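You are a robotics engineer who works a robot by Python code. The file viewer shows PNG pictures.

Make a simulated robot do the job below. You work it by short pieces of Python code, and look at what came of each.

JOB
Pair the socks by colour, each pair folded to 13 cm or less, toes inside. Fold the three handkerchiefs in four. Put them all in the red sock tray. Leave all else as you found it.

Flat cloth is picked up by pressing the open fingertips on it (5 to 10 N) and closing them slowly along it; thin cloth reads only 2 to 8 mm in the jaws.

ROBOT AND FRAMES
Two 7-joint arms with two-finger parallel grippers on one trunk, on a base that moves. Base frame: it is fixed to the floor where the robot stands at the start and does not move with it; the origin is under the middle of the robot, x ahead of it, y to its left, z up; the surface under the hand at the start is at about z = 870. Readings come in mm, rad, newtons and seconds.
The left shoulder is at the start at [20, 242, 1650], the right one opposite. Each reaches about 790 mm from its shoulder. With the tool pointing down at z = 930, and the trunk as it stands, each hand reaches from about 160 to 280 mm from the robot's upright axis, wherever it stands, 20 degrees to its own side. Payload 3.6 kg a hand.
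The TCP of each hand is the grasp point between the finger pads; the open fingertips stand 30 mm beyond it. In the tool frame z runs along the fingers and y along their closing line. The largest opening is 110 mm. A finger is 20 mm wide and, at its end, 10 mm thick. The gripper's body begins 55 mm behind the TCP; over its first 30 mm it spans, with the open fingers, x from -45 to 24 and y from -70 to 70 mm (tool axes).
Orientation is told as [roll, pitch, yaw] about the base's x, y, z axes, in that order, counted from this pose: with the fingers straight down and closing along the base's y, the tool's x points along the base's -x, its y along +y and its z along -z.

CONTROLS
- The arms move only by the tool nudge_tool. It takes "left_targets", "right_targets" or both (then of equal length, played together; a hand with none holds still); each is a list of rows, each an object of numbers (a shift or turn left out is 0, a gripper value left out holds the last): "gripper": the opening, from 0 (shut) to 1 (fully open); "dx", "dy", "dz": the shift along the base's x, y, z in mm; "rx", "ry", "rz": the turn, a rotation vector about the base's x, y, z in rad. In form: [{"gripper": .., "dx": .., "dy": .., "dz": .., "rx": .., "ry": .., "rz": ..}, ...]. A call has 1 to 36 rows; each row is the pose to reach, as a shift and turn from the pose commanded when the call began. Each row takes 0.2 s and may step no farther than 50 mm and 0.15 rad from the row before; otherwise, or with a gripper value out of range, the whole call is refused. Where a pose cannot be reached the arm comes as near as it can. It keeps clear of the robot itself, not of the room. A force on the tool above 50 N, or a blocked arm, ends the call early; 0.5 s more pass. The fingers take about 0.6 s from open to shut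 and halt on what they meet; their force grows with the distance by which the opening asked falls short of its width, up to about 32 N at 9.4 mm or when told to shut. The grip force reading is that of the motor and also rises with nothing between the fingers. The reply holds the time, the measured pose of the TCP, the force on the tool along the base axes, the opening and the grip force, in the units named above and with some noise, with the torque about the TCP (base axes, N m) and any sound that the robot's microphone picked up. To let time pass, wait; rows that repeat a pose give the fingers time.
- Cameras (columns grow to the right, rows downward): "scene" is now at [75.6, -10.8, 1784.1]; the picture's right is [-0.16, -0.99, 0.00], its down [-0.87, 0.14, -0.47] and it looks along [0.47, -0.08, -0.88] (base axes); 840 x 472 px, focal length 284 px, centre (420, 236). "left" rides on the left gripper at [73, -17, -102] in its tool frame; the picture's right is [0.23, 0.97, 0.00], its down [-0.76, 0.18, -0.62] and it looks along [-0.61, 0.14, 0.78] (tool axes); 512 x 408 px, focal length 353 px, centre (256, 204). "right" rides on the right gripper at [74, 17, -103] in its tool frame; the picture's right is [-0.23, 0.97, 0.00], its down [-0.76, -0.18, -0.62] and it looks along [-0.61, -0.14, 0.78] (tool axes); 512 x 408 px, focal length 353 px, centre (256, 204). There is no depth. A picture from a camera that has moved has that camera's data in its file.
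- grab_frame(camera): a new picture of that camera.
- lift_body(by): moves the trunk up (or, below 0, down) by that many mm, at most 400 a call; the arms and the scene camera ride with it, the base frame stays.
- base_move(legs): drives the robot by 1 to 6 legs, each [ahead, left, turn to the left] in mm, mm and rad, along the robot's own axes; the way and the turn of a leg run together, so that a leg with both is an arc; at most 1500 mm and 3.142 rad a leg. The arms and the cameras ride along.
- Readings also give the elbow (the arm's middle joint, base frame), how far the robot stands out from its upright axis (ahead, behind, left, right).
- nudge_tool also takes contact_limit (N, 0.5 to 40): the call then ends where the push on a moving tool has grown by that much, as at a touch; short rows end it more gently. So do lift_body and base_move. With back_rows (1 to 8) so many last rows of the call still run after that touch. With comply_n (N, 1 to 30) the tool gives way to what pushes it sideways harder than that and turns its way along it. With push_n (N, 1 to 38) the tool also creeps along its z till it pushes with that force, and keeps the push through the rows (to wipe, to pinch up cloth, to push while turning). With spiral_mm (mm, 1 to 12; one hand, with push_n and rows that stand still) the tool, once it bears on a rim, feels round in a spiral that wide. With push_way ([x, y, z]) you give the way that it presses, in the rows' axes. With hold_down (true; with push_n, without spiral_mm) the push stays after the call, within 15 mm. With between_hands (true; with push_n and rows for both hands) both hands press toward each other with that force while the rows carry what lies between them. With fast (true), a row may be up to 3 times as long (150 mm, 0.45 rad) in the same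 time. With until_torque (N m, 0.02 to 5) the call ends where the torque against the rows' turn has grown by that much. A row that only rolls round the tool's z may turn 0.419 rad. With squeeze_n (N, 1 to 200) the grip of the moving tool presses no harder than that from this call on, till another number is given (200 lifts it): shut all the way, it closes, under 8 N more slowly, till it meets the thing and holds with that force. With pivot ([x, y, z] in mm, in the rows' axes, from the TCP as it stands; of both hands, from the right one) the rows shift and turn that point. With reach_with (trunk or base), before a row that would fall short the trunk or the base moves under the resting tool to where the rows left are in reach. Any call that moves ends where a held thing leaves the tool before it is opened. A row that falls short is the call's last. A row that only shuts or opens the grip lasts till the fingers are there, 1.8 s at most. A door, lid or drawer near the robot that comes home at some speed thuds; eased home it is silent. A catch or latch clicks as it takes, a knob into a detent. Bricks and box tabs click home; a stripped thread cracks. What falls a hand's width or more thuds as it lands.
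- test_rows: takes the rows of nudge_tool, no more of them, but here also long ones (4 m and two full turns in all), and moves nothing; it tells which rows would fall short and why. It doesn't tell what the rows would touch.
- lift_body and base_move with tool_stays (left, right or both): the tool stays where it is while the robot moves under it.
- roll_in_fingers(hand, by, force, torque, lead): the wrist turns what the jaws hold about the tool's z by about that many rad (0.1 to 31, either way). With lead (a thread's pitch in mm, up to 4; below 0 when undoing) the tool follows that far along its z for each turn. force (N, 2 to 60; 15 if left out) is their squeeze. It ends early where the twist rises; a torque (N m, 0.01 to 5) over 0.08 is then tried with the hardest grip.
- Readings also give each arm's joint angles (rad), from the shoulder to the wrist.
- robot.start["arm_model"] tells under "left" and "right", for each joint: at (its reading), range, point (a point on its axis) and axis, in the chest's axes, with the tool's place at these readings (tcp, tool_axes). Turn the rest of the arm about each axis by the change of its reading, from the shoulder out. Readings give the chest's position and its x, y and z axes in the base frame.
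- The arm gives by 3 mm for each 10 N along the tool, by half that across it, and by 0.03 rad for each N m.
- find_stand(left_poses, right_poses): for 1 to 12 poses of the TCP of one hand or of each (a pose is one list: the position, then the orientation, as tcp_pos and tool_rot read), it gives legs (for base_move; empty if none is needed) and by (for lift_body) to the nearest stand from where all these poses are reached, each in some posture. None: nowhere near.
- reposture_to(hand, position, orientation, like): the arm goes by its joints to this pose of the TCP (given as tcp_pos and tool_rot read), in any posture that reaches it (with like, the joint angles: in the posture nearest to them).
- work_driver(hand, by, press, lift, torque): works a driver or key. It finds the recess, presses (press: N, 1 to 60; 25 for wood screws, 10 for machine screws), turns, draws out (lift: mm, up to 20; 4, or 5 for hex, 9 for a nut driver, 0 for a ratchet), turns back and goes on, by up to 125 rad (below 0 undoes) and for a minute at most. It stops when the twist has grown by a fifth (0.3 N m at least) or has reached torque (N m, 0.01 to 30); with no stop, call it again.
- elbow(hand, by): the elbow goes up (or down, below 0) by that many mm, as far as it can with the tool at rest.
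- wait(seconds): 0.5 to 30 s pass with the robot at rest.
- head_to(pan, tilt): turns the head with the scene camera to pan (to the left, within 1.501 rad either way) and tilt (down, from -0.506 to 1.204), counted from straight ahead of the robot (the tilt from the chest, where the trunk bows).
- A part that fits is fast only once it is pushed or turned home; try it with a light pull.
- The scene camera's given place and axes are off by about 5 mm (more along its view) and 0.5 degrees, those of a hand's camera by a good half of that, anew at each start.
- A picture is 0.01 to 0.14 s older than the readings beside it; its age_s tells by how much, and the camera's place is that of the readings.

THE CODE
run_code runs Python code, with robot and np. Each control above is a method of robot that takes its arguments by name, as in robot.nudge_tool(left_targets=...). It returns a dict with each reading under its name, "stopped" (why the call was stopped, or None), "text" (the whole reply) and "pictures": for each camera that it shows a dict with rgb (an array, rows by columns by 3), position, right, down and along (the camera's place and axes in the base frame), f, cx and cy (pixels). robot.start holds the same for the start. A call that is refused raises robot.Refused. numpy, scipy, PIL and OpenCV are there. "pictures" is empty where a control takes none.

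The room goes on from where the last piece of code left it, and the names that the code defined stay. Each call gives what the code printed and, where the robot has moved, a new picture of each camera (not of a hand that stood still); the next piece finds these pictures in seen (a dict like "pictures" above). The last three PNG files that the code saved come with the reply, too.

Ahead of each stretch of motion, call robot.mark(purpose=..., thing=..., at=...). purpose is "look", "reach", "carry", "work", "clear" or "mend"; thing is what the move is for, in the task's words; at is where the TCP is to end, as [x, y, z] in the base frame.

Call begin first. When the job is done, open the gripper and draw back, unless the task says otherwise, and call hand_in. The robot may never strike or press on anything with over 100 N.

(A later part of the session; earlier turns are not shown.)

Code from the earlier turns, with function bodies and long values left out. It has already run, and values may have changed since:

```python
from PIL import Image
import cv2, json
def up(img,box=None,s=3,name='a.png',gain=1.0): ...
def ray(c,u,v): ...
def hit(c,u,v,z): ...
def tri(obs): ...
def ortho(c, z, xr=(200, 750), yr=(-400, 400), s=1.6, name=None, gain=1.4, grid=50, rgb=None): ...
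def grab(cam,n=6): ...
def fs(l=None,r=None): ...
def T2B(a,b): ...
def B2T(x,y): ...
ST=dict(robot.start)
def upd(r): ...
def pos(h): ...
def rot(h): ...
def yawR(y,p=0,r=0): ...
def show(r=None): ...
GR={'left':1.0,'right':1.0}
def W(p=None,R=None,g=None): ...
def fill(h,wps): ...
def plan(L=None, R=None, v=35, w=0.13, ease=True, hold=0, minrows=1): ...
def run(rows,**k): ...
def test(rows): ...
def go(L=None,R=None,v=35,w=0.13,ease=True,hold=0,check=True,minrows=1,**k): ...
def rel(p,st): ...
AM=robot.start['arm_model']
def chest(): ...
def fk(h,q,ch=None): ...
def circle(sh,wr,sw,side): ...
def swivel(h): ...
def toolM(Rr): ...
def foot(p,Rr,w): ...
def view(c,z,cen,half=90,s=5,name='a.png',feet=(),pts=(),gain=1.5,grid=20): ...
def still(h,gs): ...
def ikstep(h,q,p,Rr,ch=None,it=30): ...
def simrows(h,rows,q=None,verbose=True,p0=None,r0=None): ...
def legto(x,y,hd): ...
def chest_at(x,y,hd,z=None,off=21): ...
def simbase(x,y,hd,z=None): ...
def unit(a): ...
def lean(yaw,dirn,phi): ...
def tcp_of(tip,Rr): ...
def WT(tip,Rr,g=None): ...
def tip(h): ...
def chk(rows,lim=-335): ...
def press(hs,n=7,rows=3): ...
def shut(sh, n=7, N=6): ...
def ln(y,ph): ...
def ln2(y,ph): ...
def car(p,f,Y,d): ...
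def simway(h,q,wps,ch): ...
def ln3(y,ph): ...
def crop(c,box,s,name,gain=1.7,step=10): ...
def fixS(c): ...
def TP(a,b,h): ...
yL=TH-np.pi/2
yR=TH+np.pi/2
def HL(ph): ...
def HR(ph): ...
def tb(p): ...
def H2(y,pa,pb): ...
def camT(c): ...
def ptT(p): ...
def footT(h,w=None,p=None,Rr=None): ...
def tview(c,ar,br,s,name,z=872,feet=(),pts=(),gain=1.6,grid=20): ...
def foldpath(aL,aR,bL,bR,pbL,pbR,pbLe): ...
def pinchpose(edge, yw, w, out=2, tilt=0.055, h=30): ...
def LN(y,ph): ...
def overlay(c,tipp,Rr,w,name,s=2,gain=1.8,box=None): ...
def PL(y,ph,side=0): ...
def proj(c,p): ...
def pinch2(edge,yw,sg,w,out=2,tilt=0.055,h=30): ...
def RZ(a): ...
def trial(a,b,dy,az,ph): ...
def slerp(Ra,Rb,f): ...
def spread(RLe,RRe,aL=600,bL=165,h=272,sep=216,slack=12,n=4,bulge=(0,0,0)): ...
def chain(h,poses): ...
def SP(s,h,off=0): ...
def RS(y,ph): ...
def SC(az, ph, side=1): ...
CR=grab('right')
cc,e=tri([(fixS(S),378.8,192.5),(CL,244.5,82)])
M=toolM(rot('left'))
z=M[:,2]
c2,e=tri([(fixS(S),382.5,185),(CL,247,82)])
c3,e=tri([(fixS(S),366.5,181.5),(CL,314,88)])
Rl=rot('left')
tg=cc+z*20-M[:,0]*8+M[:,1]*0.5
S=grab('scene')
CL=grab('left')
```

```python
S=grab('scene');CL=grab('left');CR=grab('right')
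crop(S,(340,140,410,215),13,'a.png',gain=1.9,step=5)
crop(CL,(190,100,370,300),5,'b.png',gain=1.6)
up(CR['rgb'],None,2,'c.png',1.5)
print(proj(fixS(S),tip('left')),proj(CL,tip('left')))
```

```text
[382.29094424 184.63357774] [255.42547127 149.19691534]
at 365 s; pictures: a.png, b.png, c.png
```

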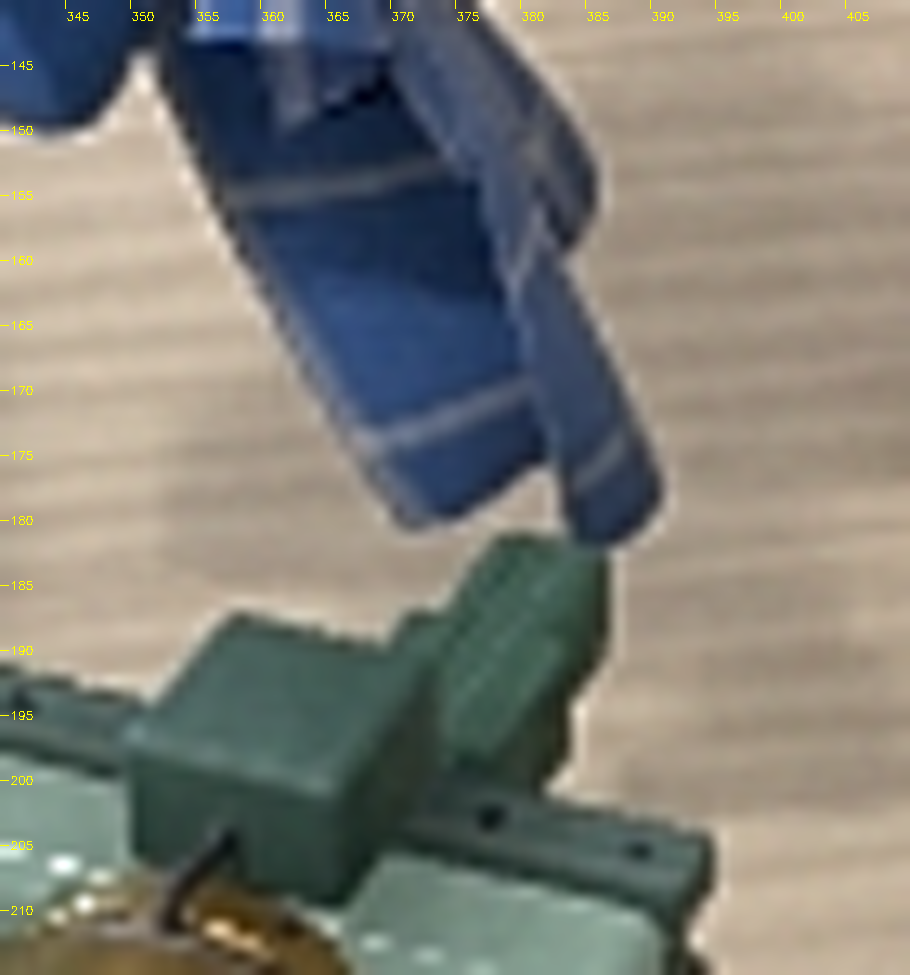

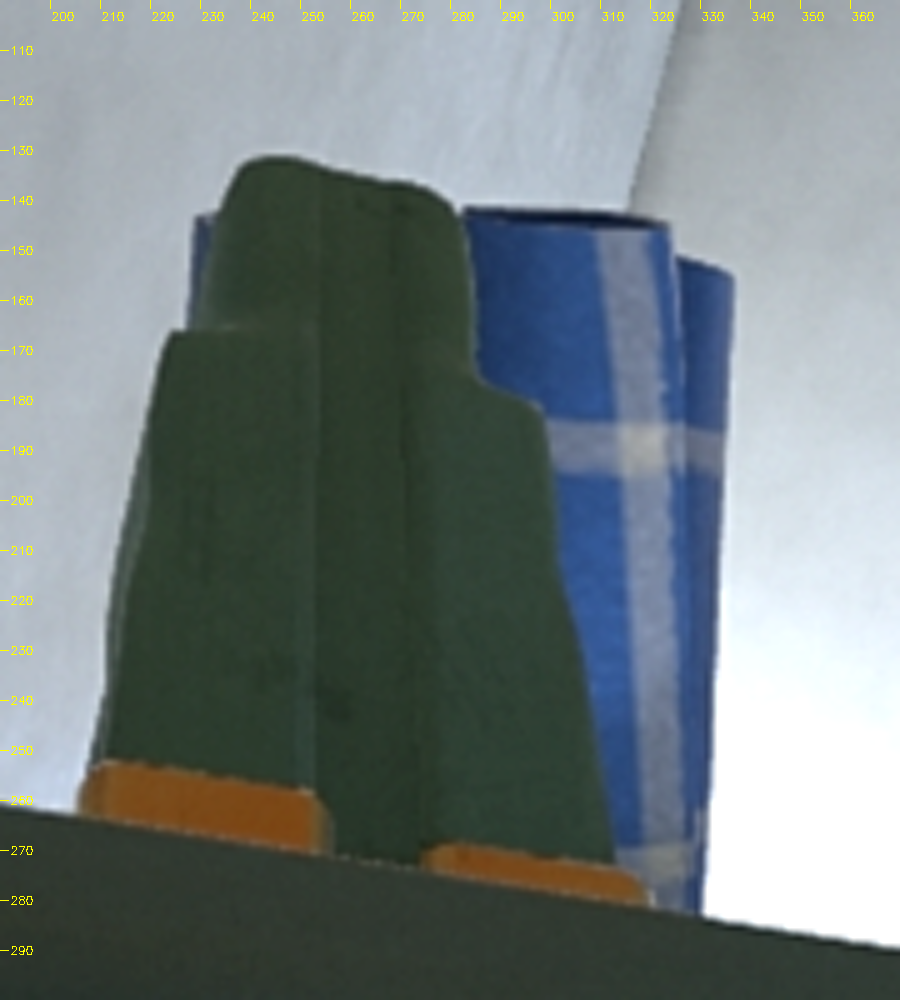

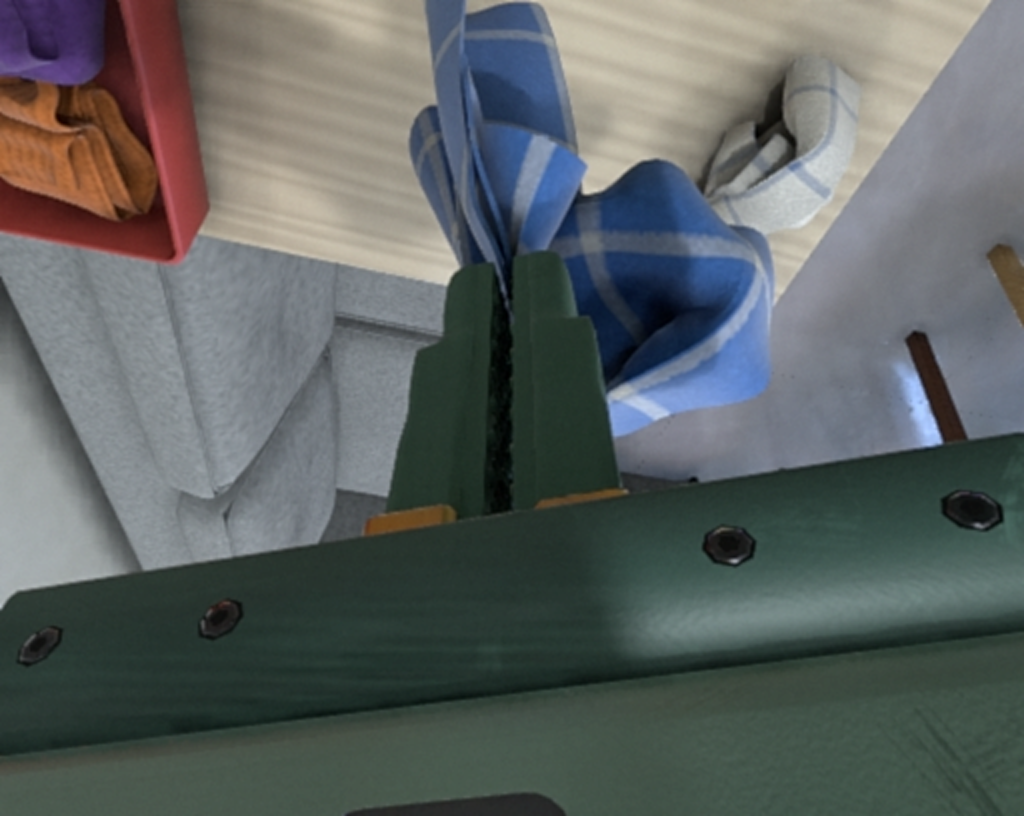

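```python
t0=tip('left')
robot.mark(purpose='mend',thing='blue handkerchief corner',at=[float(x) for x in tcp_of(t0-36*z,Rl)])
r=go(L=[WT(t0-16*z,Rl,0.05),WT(t0-36*z,Rl,28/110)],v=12,hold=3)
S=grab('scene');CL=grab('left');CR=grab('right')
crop(S,(340,140,410,215),13,'a.png',gain=1.9,step=5)
crop(CL,(170,60,370,300),4,'b.png',gain=1.6)
show()
```

```text
t=367.0 stopped=None
left p=[559.0, 169.0, 1003.3] r=[0.012, -1.203, -0.299] F=[-0.1, 0.0, 0.7] w=0.0 g=24.7 elb=[183.1, 418.2, 1027.1]
right p=[623.1, 177.0, 1162.6] r=[-0.121, -0.214, 0.628] F=[-1.0, -0.1, -0.5] w=2.5 g=31.9 elb=[519.1, -102.1, 1273.1]
base [142.9, 71.0, 0.144] out [530.0, 300.0, 410.0, 300.0] chest [160.3, 73.8, 1321.3]
at 367 s; pictures: scene, left, a.png, b.png
```

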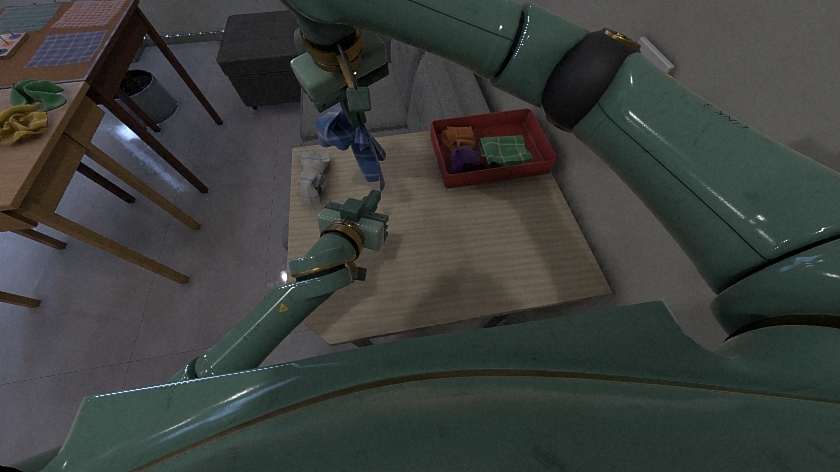

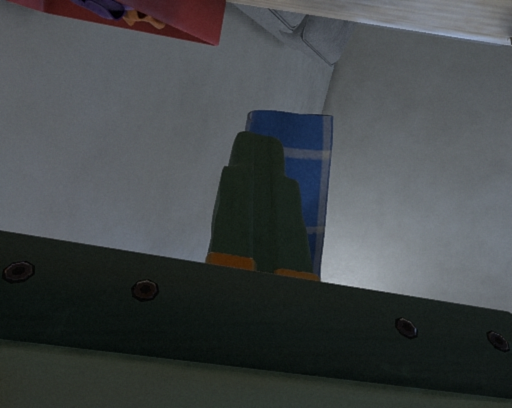

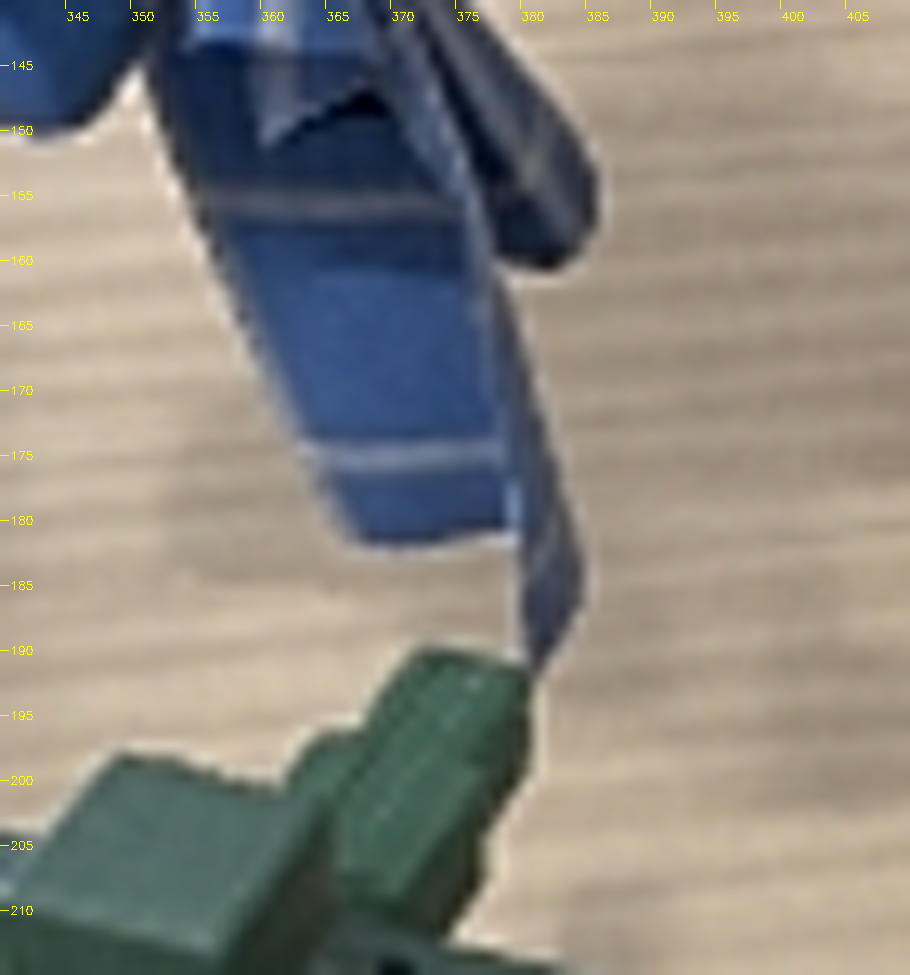

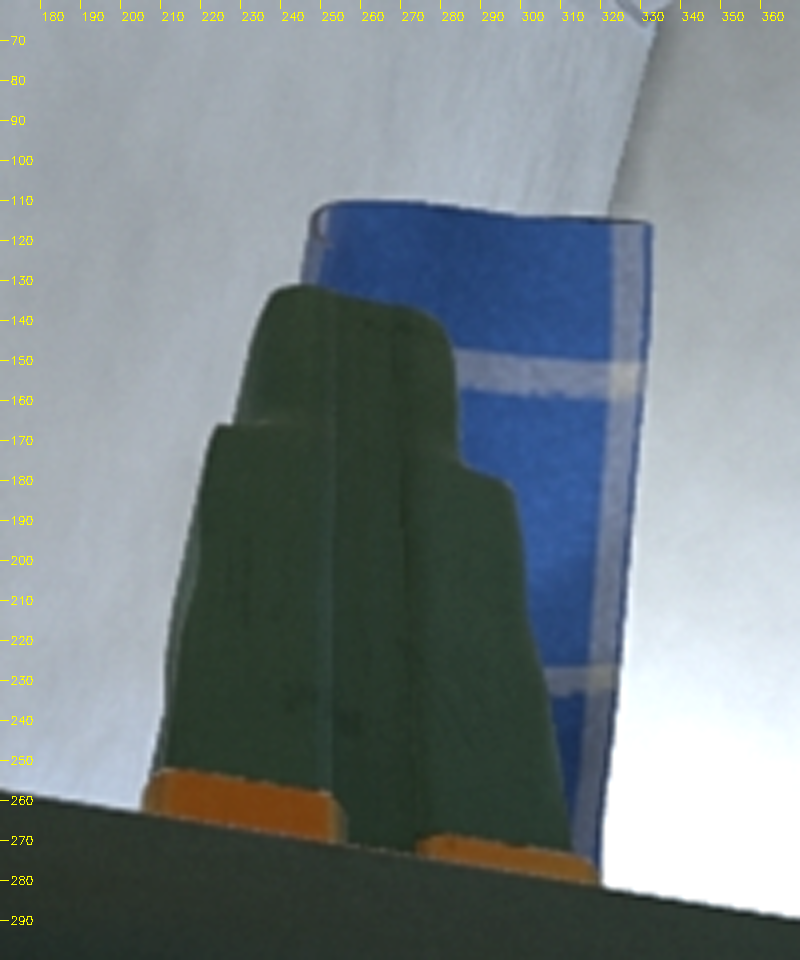

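```python
print(GR)
cc,e=tri([(fixS(S),380.3,192.6),(CL,250.5,121)]);print(cc,tb(cc),e)
M=toolM(rot('left'));z=M[:,2]
print((cc-tip('left'))@M)
```

```text
{'left': 0.002314049586776859, 'right': 0.0}
[595.96757994 154.47273858 982.01622303] [613.  62. 110.] [np.float64(0.1), np.float64(0.1)]
[ 5.61940887 -3.52846283 14.57145551]
at 367 s; pictures: none, as the robot has not moved
```

```python
t0=tip('left')
tg=cc+z*19-M[:,0]*8+M[:,1]*0.5
robot.mark(purpose='mend',thing='blue handkerchief corner',at=[float(x) for x in tcp_of(tg,Rl)])
r=go(L=[WT(tg-32*z,Rl,27),WT(tg-18*z,Rl,27),WT(tg-2*z,Rl,25),WT(tg,Rl,15),WT(tg,Rl,0)],v=[3,9,9,2,.5],ease=False,hold=1,squeeze_n=200)
show()
S=grab('scene');CL=grab('left')
crop(S,(340,140,410,215),13,'a.png',gain=1.9,step=5)
crop(CL,(170,60,370,300),4,'b.png',gain=1.6)
```

```text
t=369.4 stopped=None
left p=[589.2, 157.1, 993.6] r=[0.011, -1.201, -0.296] F=[-0.1, 0.2, 0.4] w=1.8 g=32.2 elb=[207.1, 400.9, 1026.1]
right p=[623.2, 176.9, 1162.5] r=[-0.121, -0.214, 0.628] F=[-0.5, -0.1, -0.6] w=2.5 g=32.2 elb=[519.1, -102.1, 1273.1]
base [142.9, 71.0, 0.144] out [530.0, 300.0, 390.0, 300.0] chest [160.4, 73.8, 1321.3]
at 370 s; pictures: scene, left, a.png, b.png
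```

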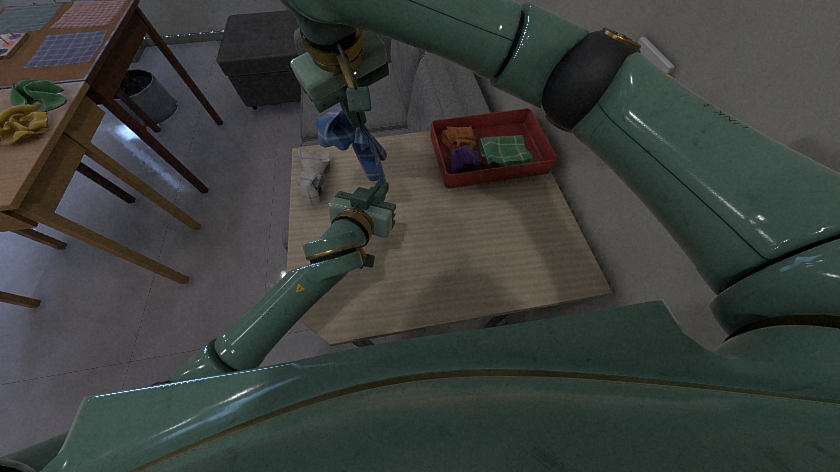

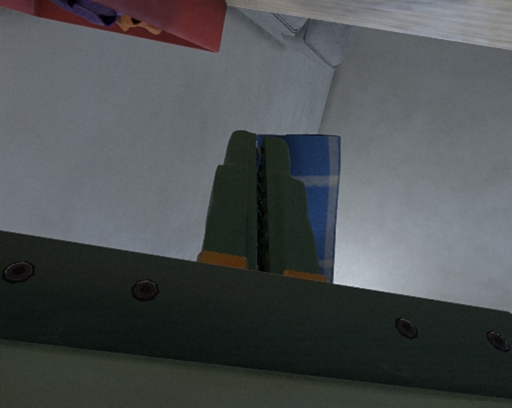

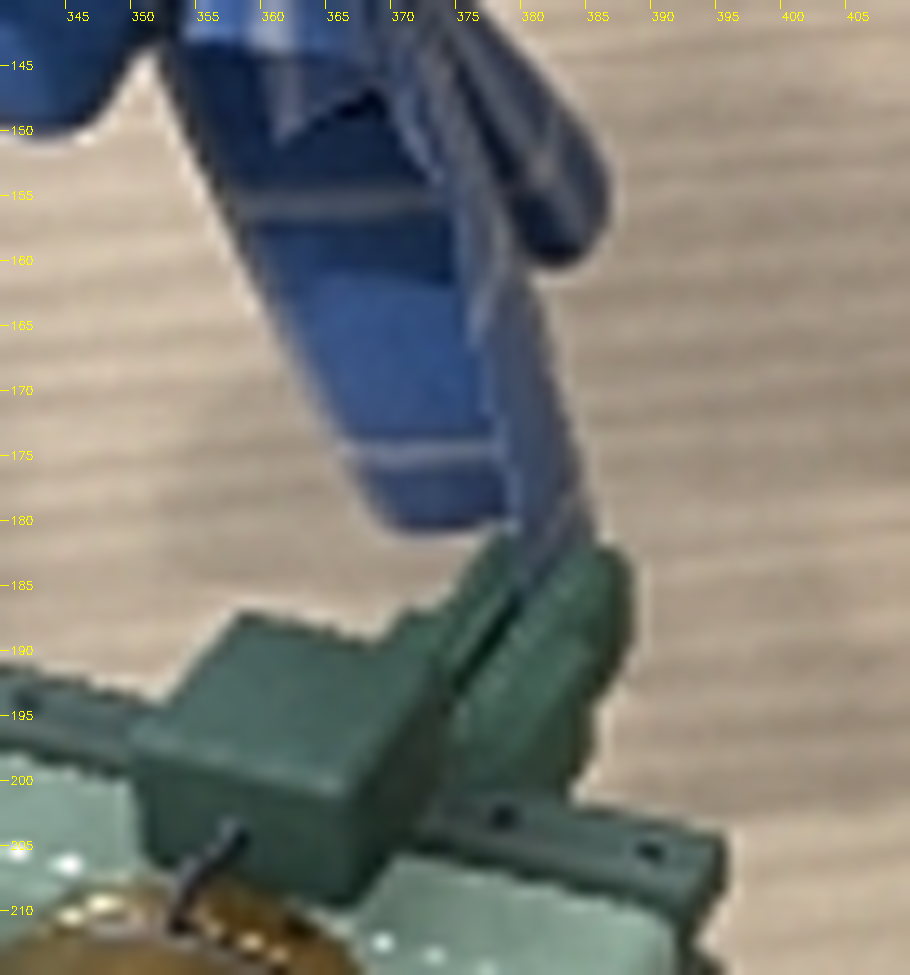

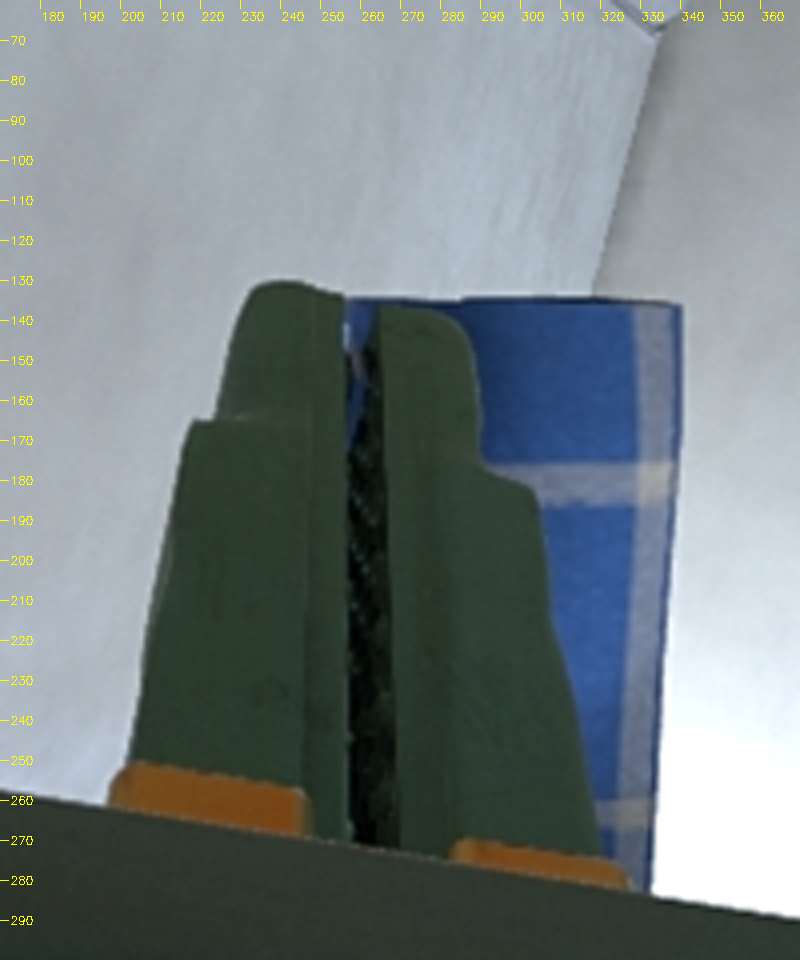

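```python
print(tb(tip('left')),tb(tip('right')),ST['left_joint angles'],ST['right_joint angles'])
print(np.round(AM['left']['range'],2).tolist(),np.round(AM['right']['range'],2).tolist())
Lw=[WT(TP(630,110,150),PL(-0.6,0.9)),WT(TP(635,150,215),PL(-1.0,0.55)),WT(TP(638,148,245),PL(-1.15,0.4)),WT(TP(640,135,325),H2(yR,0.12,0))]
Rw=[WT(TP(648,45,240),PL(0.75,0.4)),WT(TP(645,20,205),PL(0.9,0.6),0),WT(TP(638,10,190),PL(0.9,0.7),30),WT(TP(590,-20,125),PL(0.9,1.15),34)]
chain('left',Lw);chain('right',Rw)
rows=plan(Lw,Rw,v=30);print(len(rows['left_targets']),chk(rows))
```

```text
[632.  54. 111.] [650.  80. 261.] [0.241, 0.314, -0.855, 1.922, -0.103, -0.89, 0.96] [1.44, 0.04, -1.239, 1.421, 1.897, -2.257, 1.599]
[[-1.15, 2.97], [-0.4, 2.57], [-2.57, 2.57], [0.03, 2.51], [-2.86, 2.86], [-2.86, 2.86], [-3.0, 3.0]] [[-1.15, 2.97], [-0.4, 2.57], [-2.57, 2.57], [0.03, 2.51], [-2.86, 2.86], [-2.86, 2.86], [-3.0, 3.0]]
left [613. 126. 169.] [ 0.63  0.68 -0.94  2.06  0.87 -1.1   0.68] 0.0 elb [347. 467. 242.]
left [629. 164. 241.] [ 1.12  0.73 -1.06  1.88  1.77 -1.52  0.3 ] 0.0 elb [416. 479. 340.]
left [635. 159. 273.] [ 1.3   0.64 -1.13  1.75  2.   -1.76  0.28] 0.0 elb [447. 455. 375.]
left [636. 135. 355.] [ 2.28  0.29 -2.18  1.6   2.51 -1.39  3.  ] 1.4 elb [444. 357. 620.]
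right [638.  38. 268.] [ 1.21  0.27 -1.07  1.73  1.64 -2.05  1.31] 0.0 elb [ 475. -252.  336.]
right [633.   8. 230.] [ 0.95  0.43 -0.96  1.92  1.35 -1.75  0.93] 0.0 elb [ 428. -302.  279.]
right [624.  -3. 213.] [ 0.83  0.49 -0.92  2.    1.2  -1.59  0.84] 0.0 elb [ 400. -322.  257.]
right [570. -39. 137.] [ 0.25  0.7  -0.8   2.11  0.48 -0.66  0.51] 0.0 elb [ 257. -378.  205.]
right pred elbow end [ 311. -334. 1076.] min b -378 max err 0.0 q [ 0.25  0.7  -0.79  2.11  0.48 -0.66  0.51]
elbow near wall
33 False
at 370 s; pictures: scene
```

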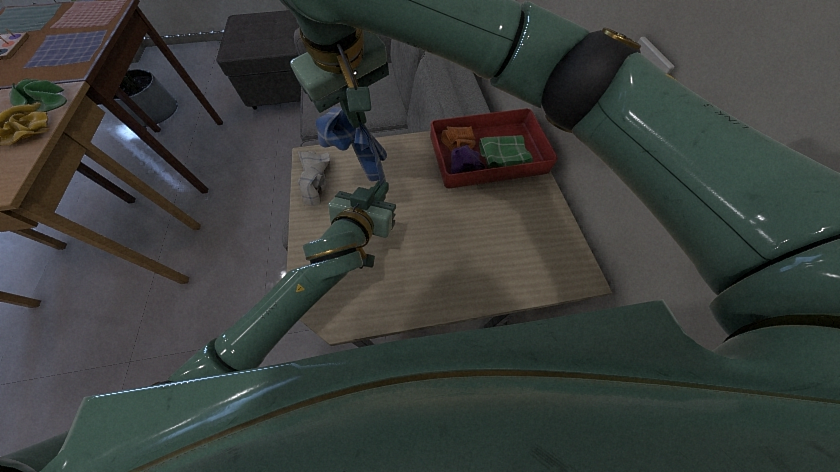

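```python
Lw=[WT(TP(632,115,150),PL(-0.6,0.9)),WT(TP(640,170,215),PL(-1.0,0.55)),WT(TP(644,172,245),PL(-1.15,0.4)),WT(TP(650,160,322),H2(yL,0.12,-0.1))]
for end in [WT(TP(590,30,130),PL(0.7,1.1),34),WT(TP(620,30,150),PL(0.9,0.9),34),WT(TP(640,20,160),PL(1.0,0.8),34)]:
    Rw=[WT(TP(650,55,240),PL(0.72,0.4)),WT(TP(650,40,205),PL(0.8,0.6),0),WT(TP(645,34,190),PL(0.8,0.7),30),end]
    chain('right',Rw)
    rows=plan(Lw,Rw,v=30);print(len(rows['left_targets']),chk(rows))
chain('left',Lw)
```

```text
right [640.  49. 268.] [ 1.22  0.23 -1.09  1.71  1.63 -2.05  1.35] 0.0 elb [ 478. -242.  339.]
right [636.  30. 230.] [ 1.    0.36 -1.02  1.88  1.29 -1.78  1.09] 0.0 elb [ 440. -282.  284.]
right [630.  22. 213.] [ 0.89  0.42 -1.01  1.96  1.11 -1.63  1.03] 0.0 elb [ 417. -299.  263.]
right [567.  16. 144.] [ 0.42  0.54 -1.07  2.13  0.15 -1.09  1.12] 0.0 elb [ 302. -332.  191.]
right pred elbow end [ 348. -282. 1063.] min b -332 max err 0.0 q [ 0.42  0.54 -1.06  2.13  0.16 -1.09  1.11]
14 True
right [640.  49. 268.] [ 1.22  0.23 -1.09  1.71  1.63 -2.05  1.35] 0.0 elb [ 478. -242.  339.]
right [636.  30. 230.] [ 1.    0.36 -1.02  1.88  1.29 -1.78  1.09] 0.0 elb [ 440. -282.  284.]
right [630.  22. 213.] [ 0.89  0.42 -1.01  1.96  1.11 -1.63  1.03] 0.0 elb [ 417. -299.  263.]
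right [603.  14. 169.] [ 0.66  0.55 -1.02  2.05  0.79 -1.19  0.79] 0.0 elb [ 360. -337.  229.]
right pred elbow end [ 406. -278. 1100.] min b -336 max err 0.0 q [ 0.66  0.55 -1.01  2.05  0.79 -1.19  0.79]
elbow near wall
14 False
right [640.  49. 268.] [ 1.22  0.23 -1.09  1.71  1.63 -2.05  1.35] 0.0 elb [ 478. -242.  339.]
right [636.  30. 230.] [ 1.    0.36 -1.02  1.88  1.29 -1.78  1.09] 0.0 elb [ 440. -282.  284.]
right [630.  22. 213.] [ 0.89  0.42 -1.01  1.96  1.11 -1.63  1.03] 0.0 elb [ 417. -299.  263.]
right [626.   4. 181.] [ 0.78  0.55 -0.99  1.95  1.08 -1.26  0.62] 0.0 elb [ 385. -337.  251.]
right pred elbow end [ 431. -274. 1122.] min b -337 max err 0.0 q [ 0.78  0.55 -0.98  1.95  1.08 -1.26  0.61]
elbow near wall
14 False
left [615. 131. 169.] [ 0.64  0.69 -0.94  2.06  0.88 -1.08  0.67] 0.0 elb [346. 471. 245.]
left [634. 184. 241.] [ 1.12  0.78 -1.05  1.86  1.81 -1.5   0.24] 0.0 elb [408. 490. 345.]
left [641. 183. 273.] [ 1.3   0.69 -1.13  1.74  2.03 -1.75  0.21] 0.0 elb [439. 468. 378.]
left [646. 163. 352.] [ 1.63  0.51 -1.29  1.62  2.25 -2.12  0.27] 0.0 elb [477. 417. 458.]
at 370 s; pictures: scene
```

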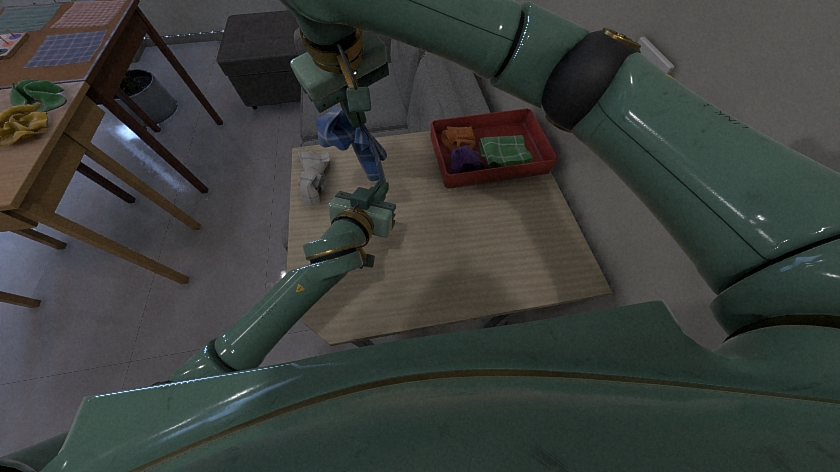

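```python
Lw=[WT(TP(630,112,150),PL(-0.6,0.9)),WT(TP(634,162,215),PL(-1.0,0.55)),WT(TP(636,160,240),PL(-1.15,0.4)),WT(TP(636,135,320),H2(yL,0.12,-0.1))]
Rw=[WT(TP(648,52,240),PL(0.72,0.4)),WT(TP(645,34,205),PL(0.75,0.6),0),WT(TP(636,26,192),PL(0.72,0.7),32),WT(TP(575,25,135),PL(0.55,1.1),34)]
rows=plan(Lw,Rw,v=[30,28,12,24],hold=2);print(len(rows['left_targets']))
assert chk(rows)
robot.mark(purpose='work',thing='blue handkerchief: hang it from its corner',at=[float(x) for x in Lw[-1][0]])
r=run(rows);show()
S=grab('scene');CL=grab('left');CR=grab('right')
crop(S,(260,70,460,260),5,'a.png',gain=1.8,step=20)
up(CL['rgb'],None,2,'b.png',1.5);up(CR['rgb'],None,2,'c.png',1.5)
```

```text
17
right pred elbow end [ 356. -273. 1064.] min b -325 max err 0.0 q [ 0.46  0.52 -1.2   2.18  0.06 -1.36  1.41]
t=374.2 stopped=None
left p=[604.6, 232.7, 1221.6] r=[0.115, -0.1, -1.419] F=[-0.1, 0.1, 0.5] w=1.8 g=32.6 elb=[415.1, 472.9, 1332.0]
right p=[540.9, 98.4, 1021.2] r=[-0.002, -1.105, 0.545] F=[-1.3, 0.1, -0.8] w=32.0 g=0.1 elb=[355.1, -273.1, 1062.9]
base [142.9, 71.0, 0.144] out [530.0, 300.0, 430.0, 440.0] chest [160.3, 73.8, 1321.2]
at 376 s; pictures: scene, right, left, a.png, b.png, c.png
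```

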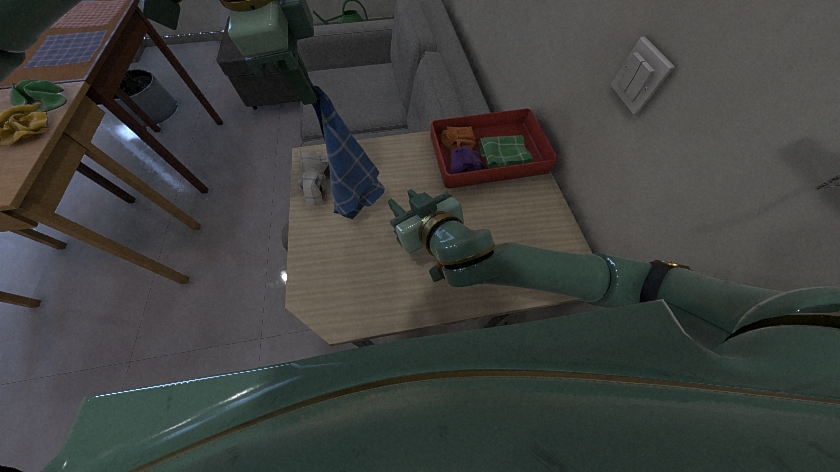

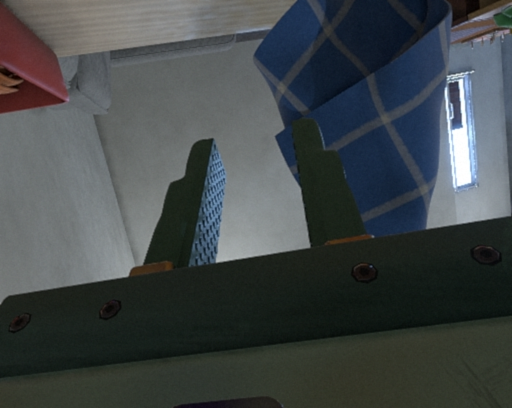

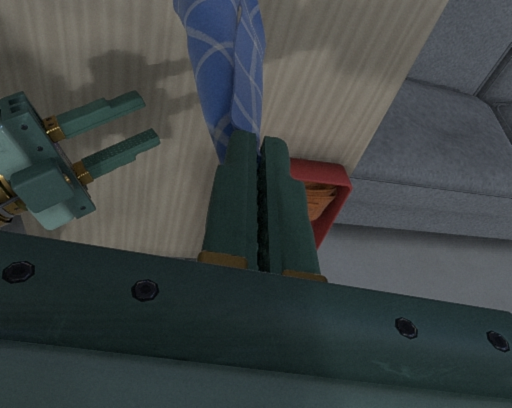

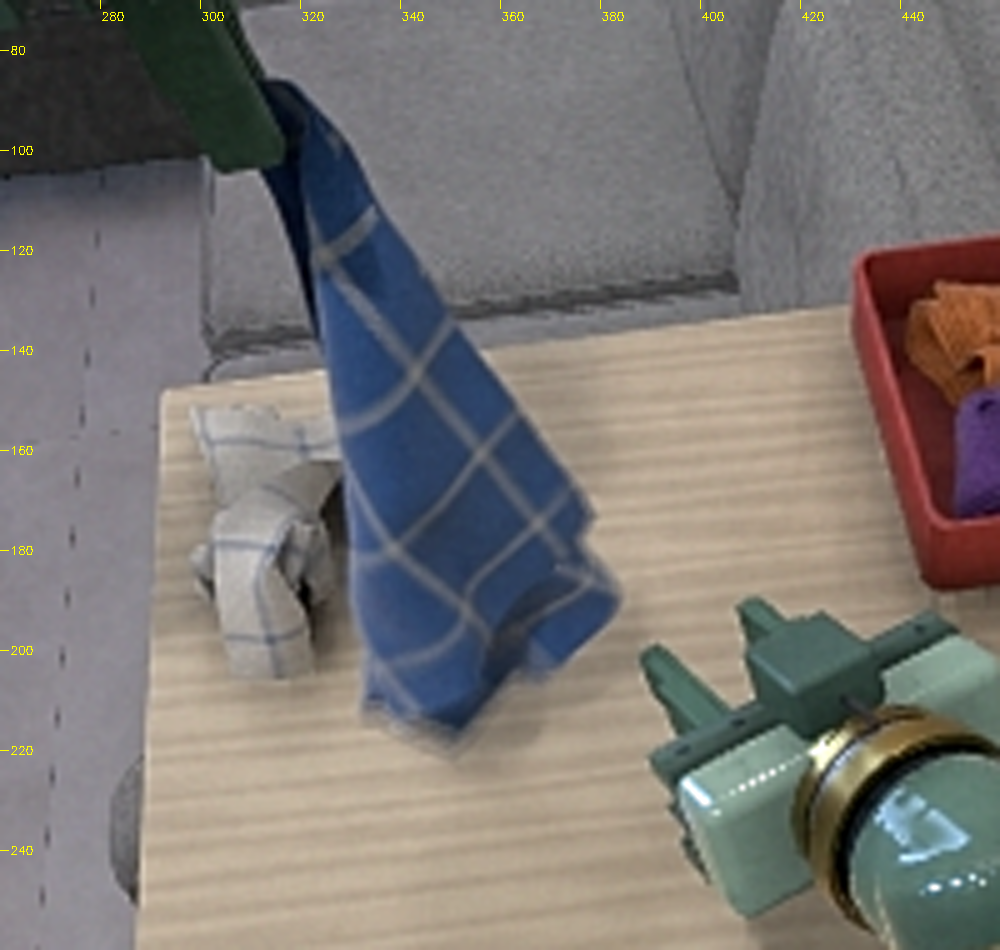

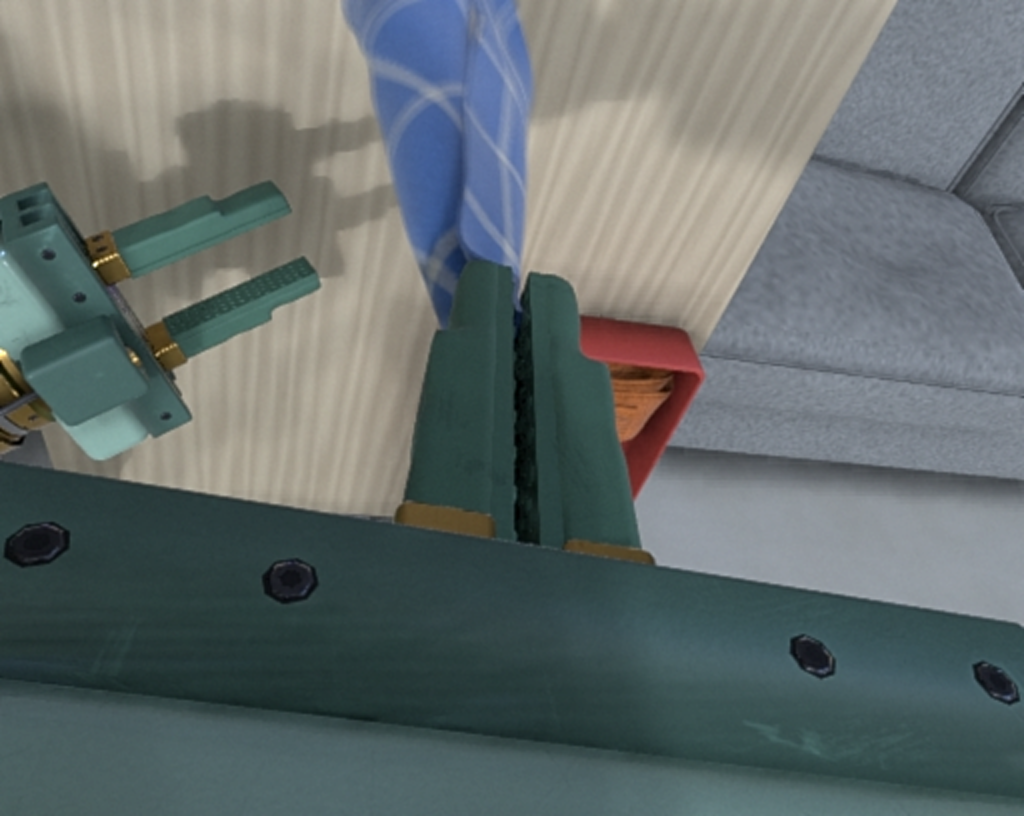

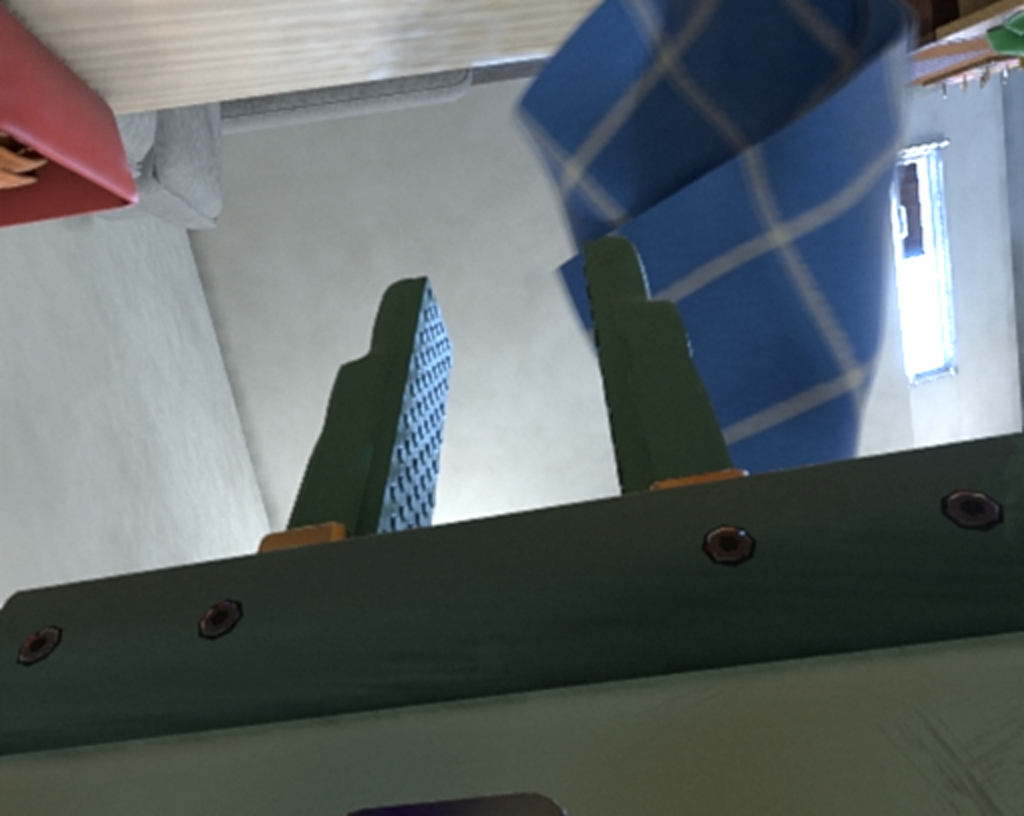

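```python
fs=[]
for i in range(8):
    c=robot.grab_frame(camera='right')['pictures']['right'];fs.append(c['rgb'][:200,220:480])
Image.fromarray(np.vstack([np.hstack(fs[:4]),np.hstack(fs[4:])])).save('c.png')
S=grab('scene',3);CR=grab('right',3)
crop(S,(310,130,410,230),10,'a.png',gain=1.8,step=10)
crop(CR,(220,0,480,260),4,'b.png',gain=1.6,step=20)
```

```text
at 377 s; pictures: c.png, a.png, b.png
```

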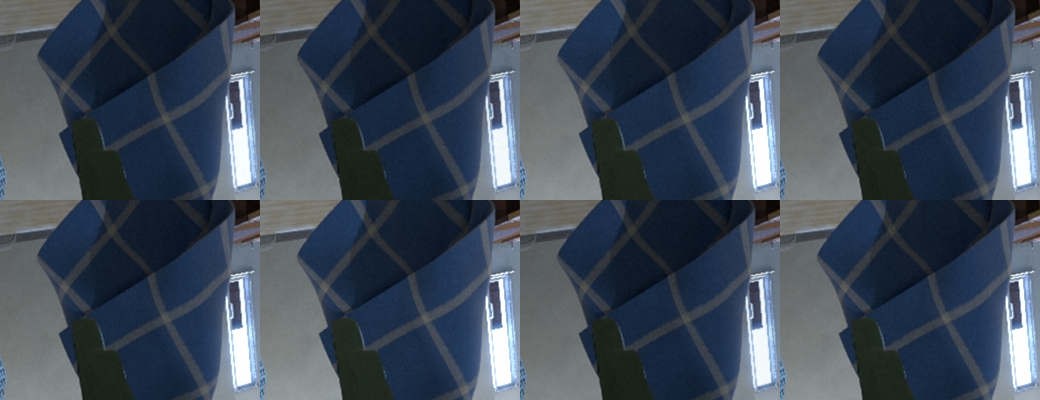

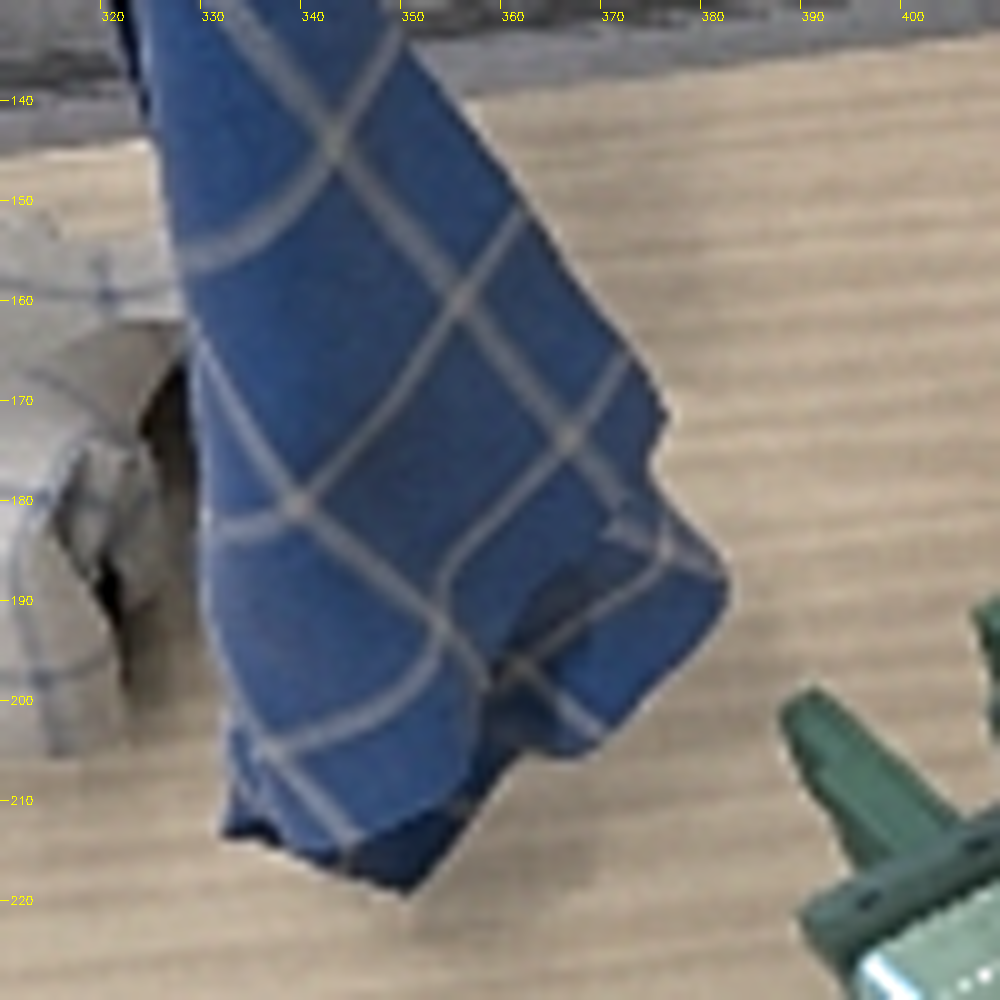

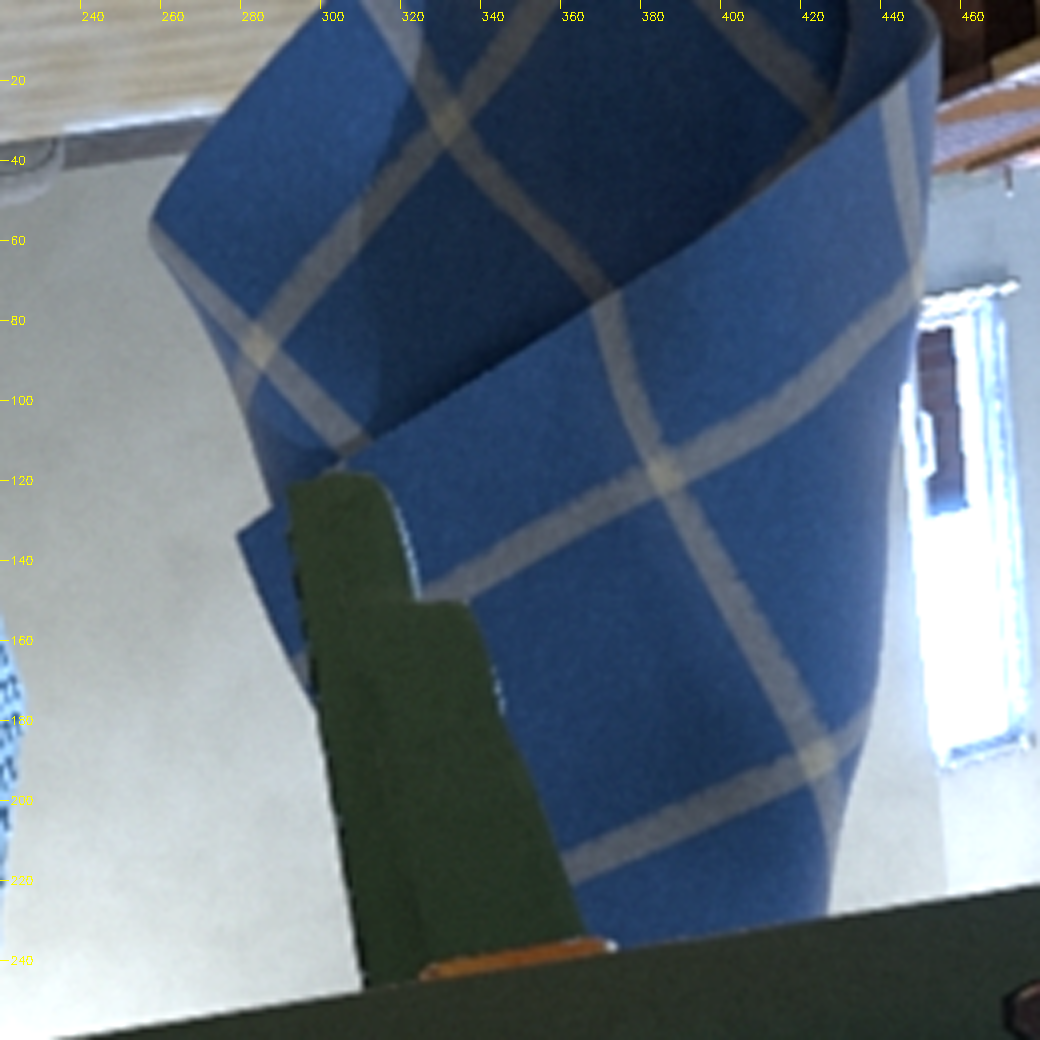

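```python
Sf=fixS(S);P={}
for n,s,rr in [('C1',(376.8,171.5),(279,134)),('72/24',(354,192),(386,119)),('72/72',(339.7,180.5),(424,190)),('72/0',(358.5,198.5),(371,74)),('24/0',(372,180),(303,117)),('far',(383,189),(257,57)),('farx',(376.5,186),(284,87)),('farx2',(362,196.5),(332,31))]:
    p,e=tri([(Sf,*s),(CR,*rr)]);P[n]=p;print(n,tb(p),e)
print(tb(tip('right')),tb(tip('left')))
```

```text
C1 [650.  63. 132.] [np.float64(0.7), np.float64(0.7)]
72/24 [603. 111. 136.] [np.float64(0.2), np.float64(0.2)]
72/72 [598. 127. 180.] [np.float64(0.9), np.float64(0.9)]
72/0 [605. 107. 110.] [np.float64(0.2), np.float64(0.2)]
24/0 [635.  75. 125.] [np.float64(0.7), np.float64(0.7)]
far [641.  56.  85.] [np.float64(0.1), np.float64(0.1)]
farx [635.  68. 105.] [np.float64(0.5), np.float64(0.5)]
farx2 [633. 104.  79.] [np.float64(0.0), np.float64(0.0)]
[574.  25. 136.] [636. 135. 320.]
at 377 s; pictures: none, as the robot has not moved
```

```python
dy=-1.85
Lw=[WT(TP(648,115,330),H2(yL+dy/2,0.1,-0.05)),WT(TP(660,95,322),H2(yL+dy,0.08,0))]
chain('left',Lw)
Rw=[WT(TP(545,35,145),PL(0.58,1.15),30),WT(TP(530,62,155),PL(0.62,1.2),30)]
chain('right',Rw)
rows=plan(Lw,Rw,v=30,hold=2);print(len(rows['left_targets']),chk(rows))
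```

```text
left [645. 116. 360.] [ 1.57  0.32 -1.17  1.52  2.31 -2.38 -0.45] 0.0 elb [495. 362. 443.]
left [658.  95. 352.] [ 1.47  0.16 -1.02  1.37  2.36 -2.69 -1.21] 0.0 elb [501. 314. 416.]
right [520.  24. 157.] [ 0.41  0.52 -1.24  2.25 -0.05 -1.37  1.43] 0.0 elb [ 296. -326.  186.]
right [505.  49. 166.] [ 0.4   0.47 -1.29  2.25 -0.12 -1.36  1.43] 0.0 elb [ 295. -309.  178.]
right pred elbow end [ 339. -261. 1050.] min b -326 max err 0.0 q [ 0.4   0.47 -1.29  2.25 -0.12 -1.36  1.43]
18 True
at 377 s; pictures: scene
```

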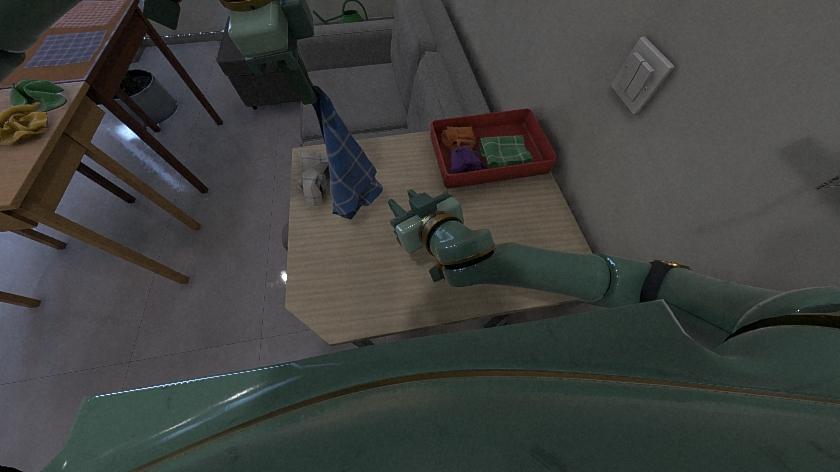

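```python
robot.mark(purpose='reach',thing='blue handkerchief second corner',at=[float(x) for x in Rw[-1][0]])
r=run(rows);show()
for i in range(10): robot.grab_frame(camera='right')
S=grab('scene',4);CR=grab('right',4)
crop(S,(290,70,440,250),5,'a.png',gain=1.8,step=10)
up(CR['rgb'],None,2,'b.png',1.5)
```

```text
t=380.6 stopped=None
left p=[634.7, 193.6, 1224.3] r=[-0.019, 0.075, 3.016] F=[-0.1, 0.2, 0.3] w=1.8 g=31.7 elb=[446.2, 399.0, 1311.9]
right p=[492.4, 126.1, 1037.7] r=[0.012, -1.197, 0.607] F=[-1.2, 0.2, -1.2] w=29.0 g=0.1 elb=[353.9, -263.0, 1059.0]
base [142.9, 71.0, 0.144] out [600.0, 300.0, 350.0, 430.0] chest [160.3, 73.6, 1322.5]
at 382 s; pictures: scene, right, left, a.png, b.png
```

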